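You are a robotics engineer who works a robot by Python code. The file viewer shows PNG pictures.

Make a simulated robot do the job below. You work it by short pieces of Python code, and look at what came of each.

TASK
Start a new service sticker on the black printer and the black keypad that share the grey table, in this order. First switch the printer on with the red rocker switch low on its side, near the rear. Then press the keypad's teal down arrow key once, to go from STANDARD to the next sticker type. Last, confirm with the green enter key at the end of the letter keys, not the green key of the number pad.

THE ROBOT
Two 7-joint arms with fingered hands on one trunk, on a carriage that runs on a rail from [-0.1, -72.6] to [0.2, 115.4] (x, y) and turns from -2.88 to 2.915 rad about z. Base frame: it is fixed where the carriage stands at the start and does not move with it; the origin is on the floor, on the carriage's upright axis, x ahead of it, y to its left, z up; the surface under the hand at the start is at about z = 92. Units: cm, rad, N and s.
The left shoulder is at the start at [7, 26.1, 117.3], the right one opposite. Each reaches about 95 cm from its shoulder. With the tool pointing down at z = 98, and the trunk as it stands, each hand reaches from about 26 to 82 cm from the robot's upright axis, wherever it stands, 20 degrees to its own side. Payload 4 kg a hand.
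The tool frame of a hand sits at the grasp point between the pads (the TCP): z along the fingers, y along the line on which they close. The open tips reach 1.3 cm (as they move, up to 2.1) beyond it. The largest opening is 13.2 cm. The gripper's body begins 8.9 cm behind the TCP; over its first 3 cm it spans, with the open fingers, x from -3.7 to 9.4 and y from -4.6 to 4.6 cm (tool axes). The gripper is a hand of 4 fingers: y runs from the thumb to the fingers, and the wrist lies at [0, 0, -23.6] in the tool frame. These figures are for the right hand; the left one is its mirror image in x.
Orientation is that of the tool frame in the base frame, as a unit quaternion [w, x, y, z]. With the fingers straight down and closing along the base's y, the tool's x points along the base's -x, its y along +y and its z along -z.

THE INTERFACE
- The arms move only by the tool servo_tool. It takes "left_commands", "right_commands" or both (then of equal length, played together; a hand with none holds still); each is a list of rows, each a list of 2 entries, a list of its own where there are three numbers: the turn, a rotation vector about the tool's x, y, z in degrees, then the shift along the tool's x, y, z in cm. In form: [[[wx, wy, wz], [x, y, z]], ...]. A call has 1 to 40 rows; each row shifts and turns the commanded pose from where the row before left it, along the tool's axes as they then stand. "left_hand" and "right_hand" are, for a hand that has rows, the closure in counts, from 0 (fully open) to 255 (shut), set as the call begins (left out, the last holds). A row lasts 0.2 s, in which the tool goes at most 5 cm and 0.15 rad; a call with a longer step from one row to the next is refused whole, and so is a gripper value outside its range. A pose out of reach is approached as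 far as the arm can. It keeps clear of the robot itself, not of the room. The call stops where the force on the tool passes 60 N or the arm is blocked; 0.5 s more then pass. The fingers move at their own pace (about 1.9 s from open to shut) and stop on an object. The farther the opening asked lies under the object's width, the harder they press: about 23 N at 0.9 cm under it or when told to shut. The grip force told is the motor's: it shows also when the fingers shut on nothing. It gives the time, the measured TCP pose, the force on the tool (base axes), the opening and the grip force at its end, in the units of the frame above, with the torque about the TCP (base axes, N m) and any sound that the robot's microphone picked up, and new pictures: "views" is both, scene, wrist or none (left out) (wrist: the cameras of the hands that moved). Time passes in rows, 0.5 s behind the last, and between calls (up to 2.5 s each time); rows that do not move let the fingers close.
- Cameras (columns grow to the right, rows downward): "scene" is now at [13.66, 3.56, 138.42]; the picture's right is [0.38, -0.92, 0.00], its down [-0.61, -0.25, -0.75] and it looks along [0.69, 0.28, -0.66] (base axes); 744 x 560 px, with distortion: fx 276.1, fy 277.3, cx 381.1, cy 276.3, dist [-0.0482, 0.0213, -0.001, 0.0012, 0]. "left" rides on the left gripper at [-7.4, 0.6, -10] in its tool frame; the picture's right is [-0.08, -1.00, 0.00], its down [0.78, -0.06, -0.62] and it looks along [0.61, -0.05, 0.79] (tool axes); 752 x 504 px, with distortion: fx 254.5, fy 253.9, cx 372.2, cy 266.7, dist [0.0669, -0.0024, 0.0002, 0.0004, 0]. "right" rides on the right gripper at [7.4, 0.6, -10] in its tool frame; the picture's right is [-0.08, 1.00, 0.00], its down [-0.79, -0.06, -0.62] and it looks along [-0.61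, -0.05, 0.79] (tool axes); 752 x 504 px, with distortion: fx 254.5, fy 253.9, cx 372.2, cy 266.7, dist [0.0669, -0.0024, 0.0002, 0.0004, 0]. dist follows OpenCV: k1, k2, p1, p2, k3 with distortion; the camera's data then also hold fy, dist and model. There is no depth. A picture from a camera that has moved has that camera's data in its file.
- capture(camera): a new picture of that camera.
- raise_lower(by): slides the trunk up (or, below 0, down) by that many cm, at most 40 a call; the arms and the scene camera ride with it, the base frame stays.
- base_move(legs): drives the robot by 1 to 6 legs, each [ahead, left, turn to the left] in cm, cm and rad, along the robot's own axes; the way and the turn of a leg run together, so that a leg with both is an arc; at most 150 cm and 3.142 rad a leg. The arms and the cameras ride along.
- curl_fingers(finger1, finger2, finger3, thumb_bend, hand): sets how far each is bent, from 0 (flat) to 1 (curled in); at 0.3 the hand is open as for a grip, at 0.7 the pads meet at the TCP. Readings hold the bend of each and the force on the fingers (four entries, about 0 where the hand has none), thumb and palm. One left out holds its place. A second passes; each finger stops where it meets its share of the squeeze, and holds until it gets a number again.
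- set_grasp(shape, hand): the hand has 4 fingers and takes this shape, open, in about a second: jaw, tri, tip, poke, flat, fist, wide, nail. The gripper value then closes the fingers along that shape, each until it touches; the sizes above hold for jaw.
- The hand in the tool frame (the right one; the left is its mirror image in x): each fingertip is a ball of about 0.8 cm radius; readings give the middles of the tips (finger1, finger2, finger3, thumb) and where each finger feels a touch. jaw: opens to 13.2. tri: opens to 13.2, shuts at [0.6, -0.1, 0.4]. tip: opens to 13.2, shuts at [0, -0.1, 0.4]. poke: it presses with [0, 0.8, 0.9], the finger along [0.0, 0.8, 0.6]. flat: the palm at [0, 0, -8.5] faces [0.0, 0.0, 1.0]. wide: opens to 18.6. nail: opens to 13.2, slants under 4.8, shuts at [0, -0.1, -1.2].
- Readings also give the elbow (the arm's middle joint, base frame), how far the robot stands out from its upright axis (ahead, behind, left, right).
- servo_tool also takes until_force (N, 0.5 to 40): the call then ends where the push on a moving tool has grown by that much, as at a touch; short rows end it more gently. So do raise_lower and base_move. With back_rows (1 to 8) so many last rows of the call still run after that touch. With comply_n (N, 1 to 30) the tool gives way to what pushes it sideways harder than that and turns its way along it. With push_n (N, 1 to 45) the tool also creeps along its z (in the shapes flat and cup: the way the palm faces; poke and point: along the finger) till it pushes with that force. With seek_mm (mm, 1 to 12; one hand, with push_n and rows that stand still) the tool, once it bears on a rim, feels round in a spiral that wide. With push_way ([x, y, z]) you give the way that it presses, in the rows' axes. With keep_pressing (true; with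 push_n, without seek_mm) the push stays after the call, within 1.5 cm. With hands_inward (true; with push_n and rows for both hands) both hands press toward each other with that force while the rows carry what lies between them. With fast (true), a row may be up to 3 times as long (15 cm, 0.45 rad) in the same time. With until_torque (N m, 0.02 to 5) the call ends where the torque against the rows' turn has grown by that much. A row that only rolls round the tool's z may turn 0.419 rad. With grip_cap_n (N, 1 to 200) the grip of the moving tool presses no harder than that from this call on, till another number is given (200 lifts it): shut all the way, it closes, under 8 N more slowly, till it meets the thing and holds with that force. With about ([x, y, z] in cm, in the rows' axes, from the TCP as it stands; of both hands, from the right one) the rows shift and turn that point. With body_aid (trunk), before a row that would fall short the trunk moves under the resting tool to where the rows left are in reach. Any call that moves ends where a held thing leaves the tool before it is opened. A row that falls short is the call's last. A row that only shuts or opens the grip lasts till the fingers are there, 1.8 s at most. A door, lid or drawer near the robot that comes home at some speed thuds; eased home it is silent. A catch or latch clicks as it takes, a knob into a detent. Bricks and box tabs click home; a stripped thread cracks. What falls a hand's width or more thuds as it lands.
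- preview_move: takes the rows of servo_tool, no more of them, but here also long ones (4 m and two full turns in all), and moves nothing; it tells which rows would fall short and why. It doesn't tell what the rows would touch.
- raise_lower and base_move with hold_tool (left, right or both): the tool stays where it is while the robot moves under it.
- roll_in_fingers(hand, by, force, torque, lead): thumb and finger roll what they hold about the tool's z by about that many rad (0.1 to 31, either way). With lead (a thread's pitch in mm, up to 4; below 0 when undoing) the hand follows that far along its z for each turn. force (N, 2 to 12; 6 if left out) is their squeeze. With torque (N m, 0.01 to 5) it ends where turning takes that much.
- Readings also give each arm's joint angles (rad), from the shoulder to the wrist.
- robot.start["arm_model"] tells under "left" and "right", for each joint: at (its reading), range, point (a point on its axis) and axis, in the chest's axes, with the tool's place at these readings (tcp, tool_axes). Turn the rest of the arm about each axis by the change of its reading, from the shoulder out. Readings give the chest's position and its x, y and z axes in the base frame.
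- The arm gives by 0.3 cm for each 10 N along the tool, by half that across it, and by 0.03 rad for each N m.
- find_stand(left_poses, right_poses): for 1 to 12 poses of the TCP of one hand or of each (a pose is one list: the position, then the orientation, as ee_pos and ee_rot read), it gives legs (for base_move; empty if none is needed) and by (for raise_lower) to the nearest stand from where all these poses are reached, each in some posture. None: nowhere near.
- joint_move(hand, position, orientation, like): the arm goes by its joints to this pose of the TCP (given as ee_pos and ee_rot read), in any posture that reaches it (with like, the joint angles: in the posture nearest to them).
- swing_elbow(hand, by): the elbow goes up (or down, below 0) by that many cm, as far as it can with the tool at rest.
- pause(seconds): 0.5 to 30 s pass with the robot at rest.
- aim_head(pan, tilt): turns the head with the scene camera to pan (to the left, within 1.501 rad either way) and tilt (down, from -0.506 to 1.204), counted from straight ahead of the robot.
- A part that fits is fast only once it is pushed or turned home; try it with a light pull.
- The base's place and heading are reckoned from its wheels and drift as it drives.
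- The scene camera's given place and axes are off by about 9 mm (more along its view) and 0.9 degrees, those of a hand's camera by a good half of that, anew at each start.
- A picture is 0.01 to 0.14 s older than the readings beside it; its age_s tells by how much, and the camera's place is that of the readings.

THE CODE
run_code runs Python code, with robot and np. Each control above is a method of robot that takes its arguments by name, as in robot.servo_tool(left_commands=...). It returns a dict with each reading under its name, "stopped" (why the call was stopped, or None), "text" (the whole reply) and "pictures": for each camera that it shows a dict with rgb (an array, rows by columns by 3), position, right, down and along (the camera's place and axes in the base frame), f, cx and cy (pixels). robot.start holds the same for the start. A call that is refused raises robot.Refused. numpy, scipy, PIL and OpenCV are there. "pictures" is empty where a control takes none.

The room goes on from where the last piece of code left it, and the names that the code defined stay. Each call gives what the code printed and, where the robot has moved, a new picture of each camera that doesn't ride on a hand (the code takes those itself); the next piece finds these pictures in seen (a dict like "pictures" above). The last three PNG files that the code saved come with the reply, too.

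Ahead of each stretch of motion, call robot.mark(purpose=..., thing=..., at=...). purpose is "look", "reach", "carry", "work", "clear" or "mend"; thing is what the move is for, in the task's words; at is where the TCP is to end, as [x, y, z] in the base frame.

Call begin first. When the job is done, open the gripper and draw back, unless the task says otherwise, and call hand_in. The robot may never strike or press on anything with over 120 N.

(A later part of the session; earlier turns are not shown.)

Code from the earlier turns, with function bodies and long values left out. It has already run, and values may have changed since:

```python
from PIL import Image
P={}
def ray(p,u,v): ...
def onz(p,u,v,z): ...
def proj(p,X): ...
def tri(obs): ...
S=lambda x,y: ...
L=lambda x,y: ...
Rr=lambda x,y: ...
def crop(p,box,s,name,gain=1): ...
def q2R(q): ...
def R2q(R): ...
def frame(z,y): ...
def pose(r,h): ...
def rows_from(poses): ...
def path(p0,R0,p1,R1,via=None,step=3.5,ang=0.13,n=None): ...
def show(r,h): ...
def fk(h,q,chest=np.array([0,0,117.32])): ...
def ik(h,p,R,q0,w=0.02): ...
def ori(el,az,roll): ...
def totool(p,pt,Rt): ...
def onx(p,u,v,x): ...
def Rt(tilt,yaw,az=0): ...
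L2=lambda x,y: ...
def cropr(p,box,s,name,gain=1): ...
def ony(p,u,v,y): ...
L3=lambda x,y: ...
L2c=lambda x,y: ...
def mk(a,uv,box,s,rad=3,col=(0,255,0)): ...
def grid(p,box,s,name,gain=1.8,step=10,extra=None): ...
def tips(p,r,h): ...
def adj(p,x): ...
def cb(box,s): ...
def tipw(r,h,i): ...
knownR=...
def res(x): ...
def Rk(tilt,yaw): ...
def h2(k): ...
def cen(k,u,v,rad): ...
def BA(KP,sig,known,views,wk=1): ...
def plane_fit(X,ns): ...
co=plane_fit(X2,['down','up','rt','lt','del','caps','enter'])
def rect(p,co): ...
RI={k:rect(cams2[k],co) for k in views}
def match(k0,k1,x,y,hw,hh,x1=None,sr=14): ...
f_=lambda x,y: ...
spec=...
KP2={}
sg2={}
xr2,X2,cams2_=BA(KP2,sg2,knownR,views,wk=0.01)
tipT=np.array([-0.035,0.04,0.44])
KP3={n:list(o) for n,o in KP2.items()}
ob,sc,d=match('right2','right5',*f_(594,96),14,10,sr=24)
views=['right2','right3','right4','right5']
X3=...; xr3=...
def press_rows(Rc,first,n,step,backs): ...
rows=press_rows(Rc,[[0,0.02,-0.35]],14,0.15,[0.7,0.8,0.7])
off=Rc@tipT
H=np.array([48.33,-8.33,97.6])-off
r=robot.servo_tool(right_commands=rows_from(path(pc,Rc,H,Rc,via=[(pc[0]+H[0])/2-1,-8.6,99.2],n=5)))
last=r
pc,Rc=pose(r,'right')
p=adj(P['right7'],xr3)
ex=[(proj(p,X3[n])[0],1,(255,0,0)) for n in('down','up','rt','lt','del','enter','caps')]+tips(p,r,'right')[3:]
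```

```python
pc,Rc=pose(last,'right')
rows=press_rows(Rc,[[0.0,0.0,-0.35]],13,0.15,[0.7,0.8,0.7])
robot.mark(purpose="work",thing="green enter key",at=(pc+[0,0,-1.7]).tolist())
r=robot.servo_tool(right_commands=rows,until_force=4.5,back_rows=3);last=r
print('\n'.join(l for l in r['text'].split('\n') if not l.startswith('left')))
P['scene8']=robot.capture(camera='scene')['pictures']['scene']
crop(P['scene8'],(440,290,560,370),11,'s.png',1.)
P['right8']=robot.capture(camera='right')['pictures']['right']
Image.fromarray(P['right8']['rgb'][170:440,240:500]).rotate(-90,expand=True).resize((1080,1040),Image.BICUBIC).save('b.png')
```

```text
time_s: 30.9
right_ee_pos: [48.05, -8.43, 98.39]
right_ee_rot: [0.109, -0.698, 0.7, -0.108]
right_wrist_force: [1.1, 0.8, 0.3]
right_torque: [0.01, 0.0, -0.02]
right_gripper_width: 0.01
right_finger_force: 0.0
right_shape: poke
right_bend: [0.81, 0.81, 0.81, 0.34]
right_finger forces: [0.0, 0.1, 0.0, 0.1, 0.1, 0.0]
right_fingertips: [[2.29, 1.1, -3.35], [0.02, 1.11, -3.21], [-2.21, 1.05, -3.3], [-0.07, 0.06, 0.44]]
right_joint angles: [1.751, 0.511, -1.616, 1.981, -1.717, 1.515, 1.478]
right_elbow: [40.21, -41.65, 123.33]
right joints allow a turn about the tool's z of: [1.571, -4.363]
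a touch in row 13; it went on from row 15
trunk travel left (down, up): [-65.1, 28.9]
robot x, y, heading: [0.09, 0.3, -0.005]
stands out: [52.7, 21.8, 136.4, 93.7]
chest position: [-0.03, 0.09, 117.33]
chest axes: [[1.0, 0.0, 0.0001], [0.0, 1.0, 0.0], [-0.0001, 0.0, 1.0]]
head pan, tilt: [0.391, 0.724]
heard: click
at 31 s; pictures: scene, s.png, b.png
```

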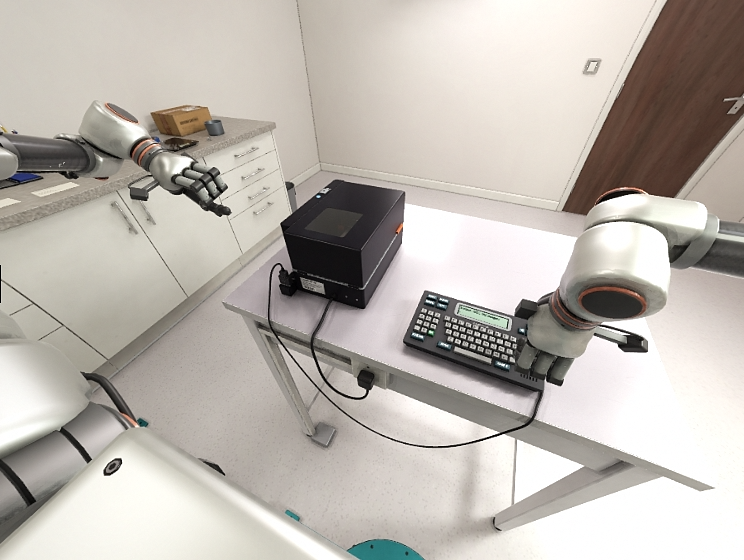

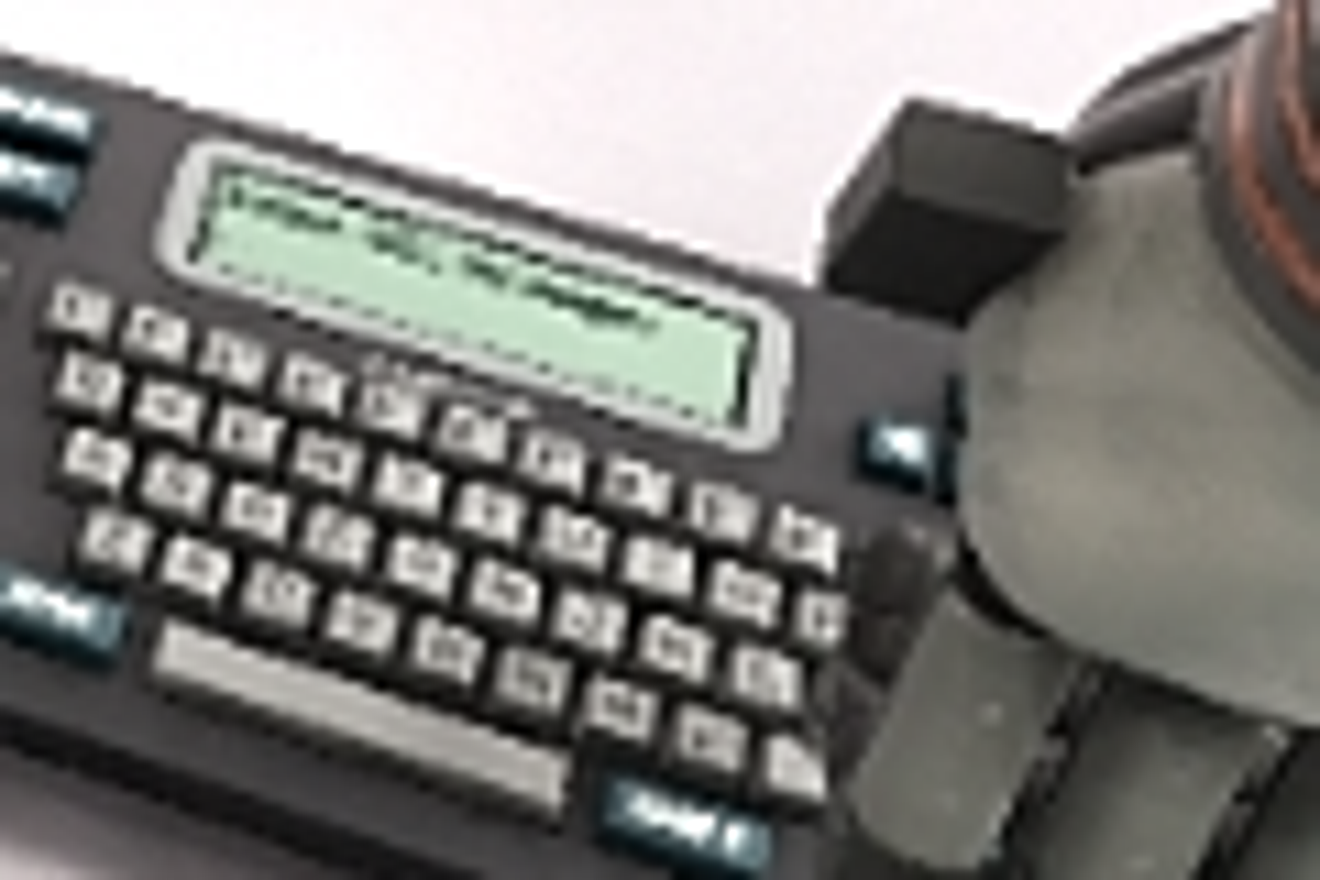

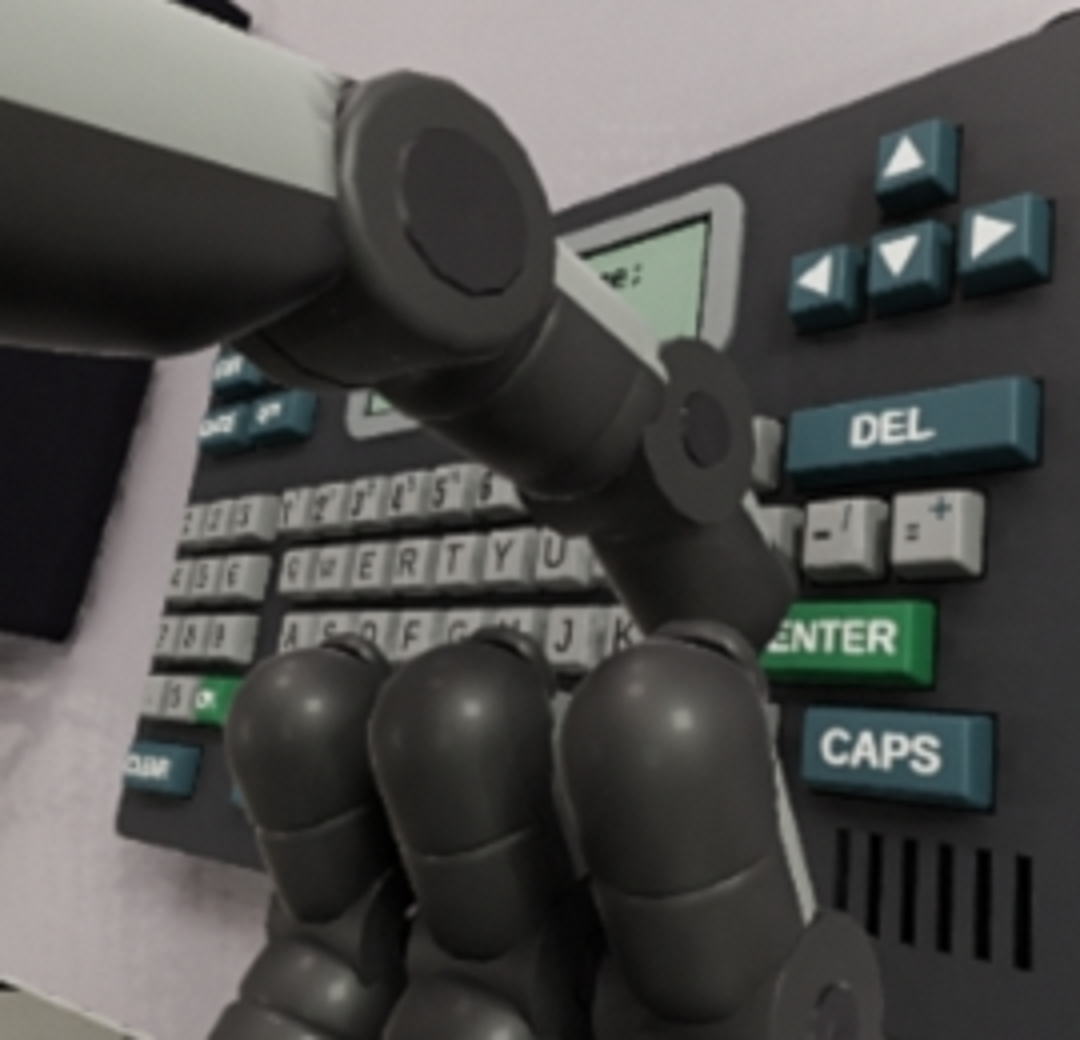

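```python
pc,Rc=pose(last,'right')
E=np.array([47,-11,114.])
robot.mark(purpose="clear",thing="keypad",at=E.tolist())
r=robot.servo_tool(right_commands=rows_from(path(pc,Rc,E,Rc,via=[48,-8.5,106])));print(r['stopped'])
r=robot.set_grasp(shape="jaw",hand="right")
robot.mark(purpose="clear",thing="printer",at=r['left_ee_pos'])
r=robot.set_grasp(shape="jaw",hand="left");last=r
print(r['text'])
p=robot.capture(camera='right')['pictures']['right']
Image.fromarray(p['rgb'][40:340,280:580]).rotate(-90,expand=True).resize((1200,1200),Image.BICUBIC).save('b.png')
p=robot.capture(camera='left')['pictures']['left']
Image.fromarray((255*(p['rgb']/255)**(1/1.5)).astype(np.uint8)).rotate(-90,expand=True).resize((1008,1504),Image.LANCZOS).save('l.png')
p=robot.capture(camera='scene')['pictures']['scene']
crop(p,(220,160,580,420),4,'s.png')
```

```text
None
time_s: 34.5
left_ee_pos: [50.08, 57.81, 110.01]
left_ee_rot: [0.414, 0.905, -0.04, 0.092]
left_wrist_force: [0.1, -0.7, -0.1]
left_torque: [0.0, 0.0, -0.01]
left_gripper_width: 13.04
left_finger_force: 0.0
left_shape: jaw
left_bend: [0.33, 0.33, 0.33, 0.3]
left_finger forces: [0.1, 0.0, 0.0, 0.1, 0.1, 0.0]
left_fingertips: [[-2.31, 6.9, 0.6], [-0.03, 6.85, 0.59], [2.27, 6.92, 0.6], [0.01, -7.2, 0.53]]
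left_joint angles: [-0.501, 2.019, -0.15, 1.059, -0.056, 1.625, 0.81]
left_elbow: [17.43, 59.96, 129.78]
right_ee_pos: [46.95, -10.97, 114.15]
right_ee_rot: [-0.108, 0.699, -0.698, 0.112]
right_wrist_force: [0.6, 0.1, -0.1]
right_torque: [-0.02, 0.02, 0.0]
right_gripper_width: 13.17
right_finger_force: 0.1
right_shape: jaw
right_bend: [0.3, 0.3, 0.3, 0.28]
right_finger forces: [0.1, 0.0, 0.0, 0.0, 0.1, 0.0]
right_fingertips: [[2.4, 7.39, 0.43], [-0.03, 7.46, 0.51], [-2.33, 7.45, 0.55], [-0.05, -7.59, 0.42]]
right_joint angles: [1.972, 0.567, -1.45, 1.895, -1.445, 1.71, 1.342]
right_elbow: [37.48, -43.64, 130.77]
trunk travel left (down, up): [-65.1, 28.9]
robot x, y, heading: [0.09, 0.3, -0.005]
stands out: [55.7, 21.8, 136.4, 93.7]
chest position: [0.02, -0.04, 117.41]
chest axes: [[1.0, 0.0, 0.0], [0.0, 1.0, 0.0], [0.0, 0.0, 1.0]]
head pan, tilt: [0.391, 0.724]
at 34 s; pictures: scene, b.png, l.png, s.png
```

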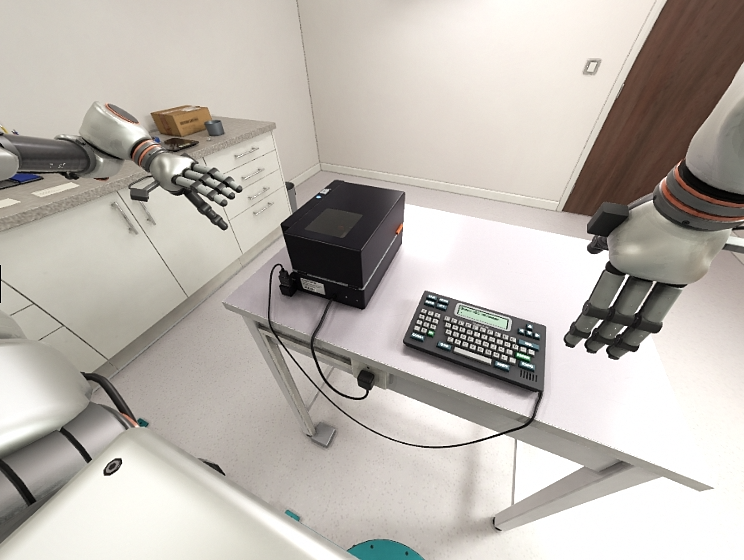

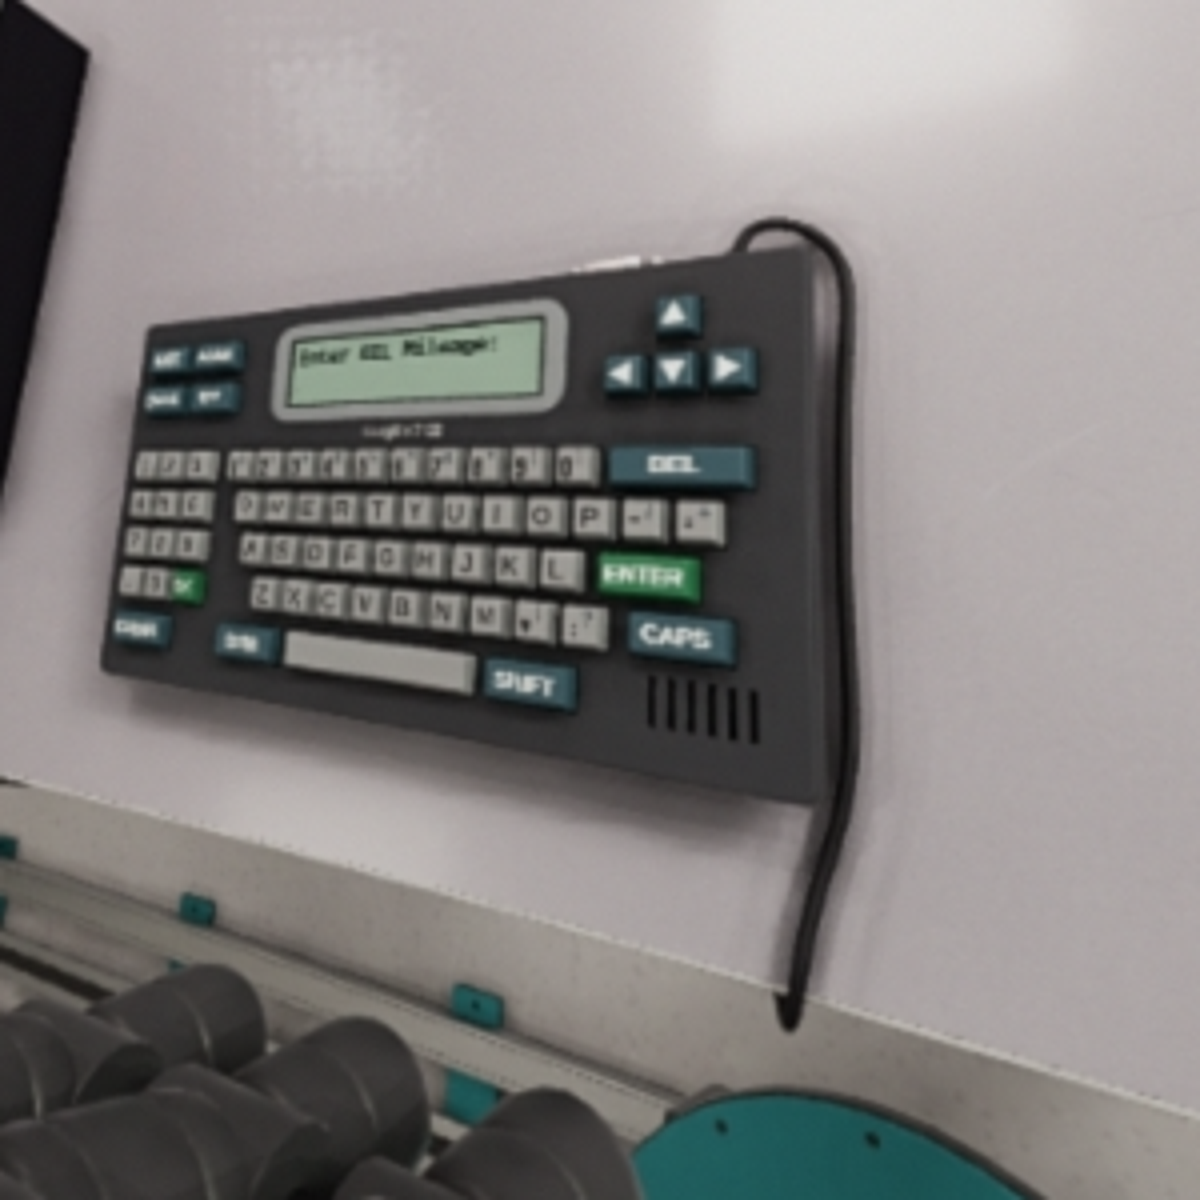

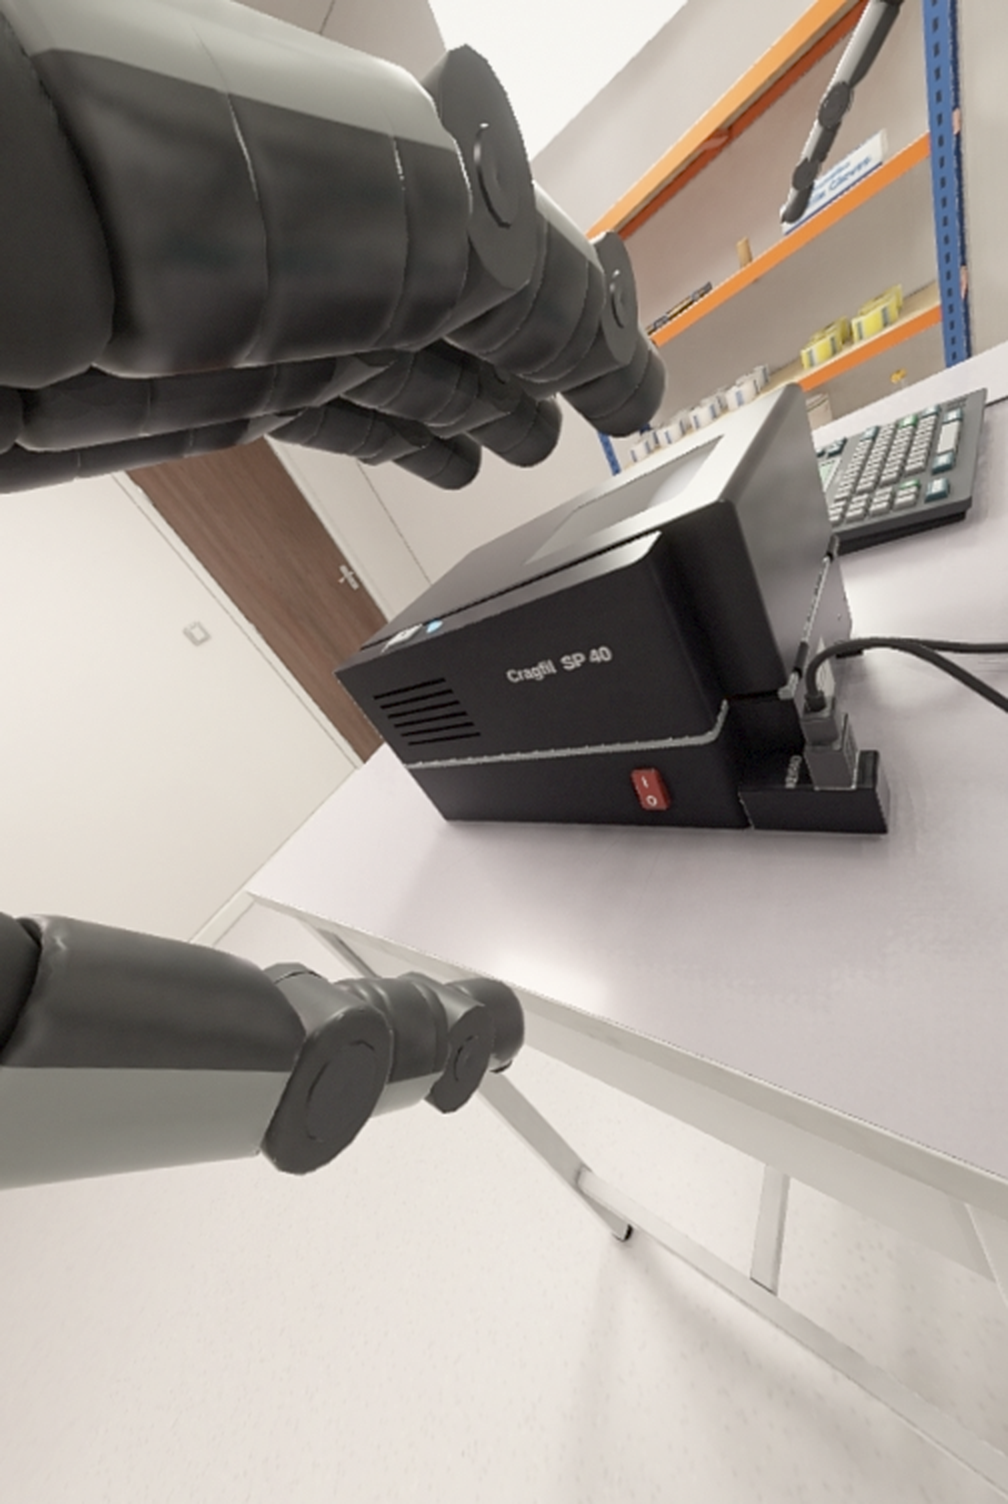

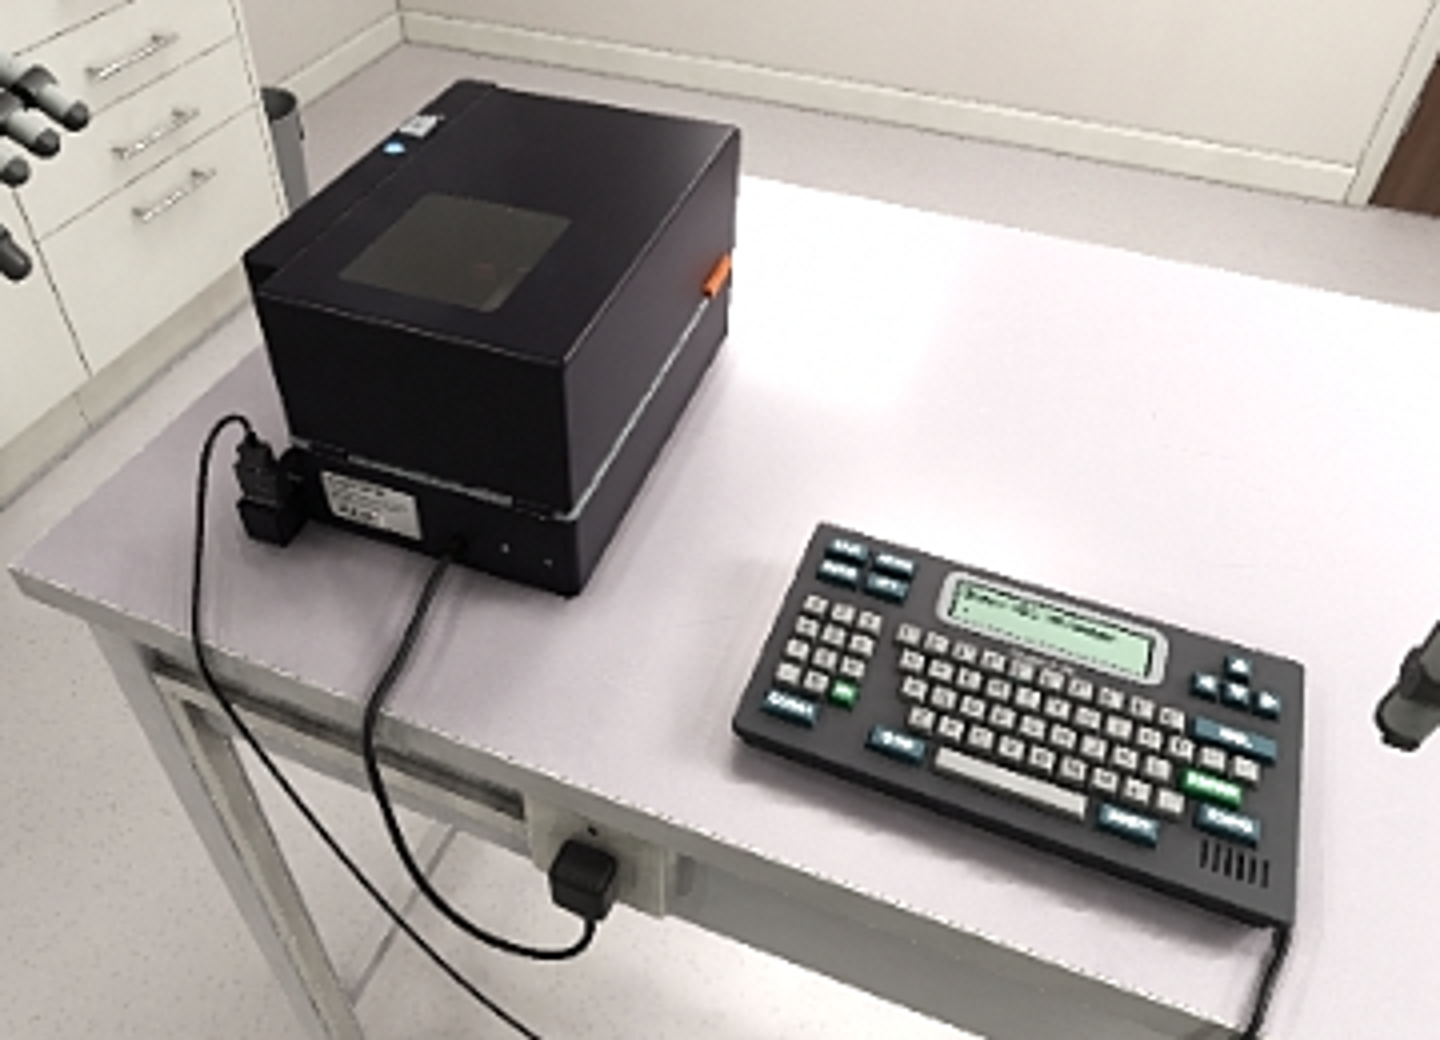

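Request:
hand_in()

```text
Handed in.
```

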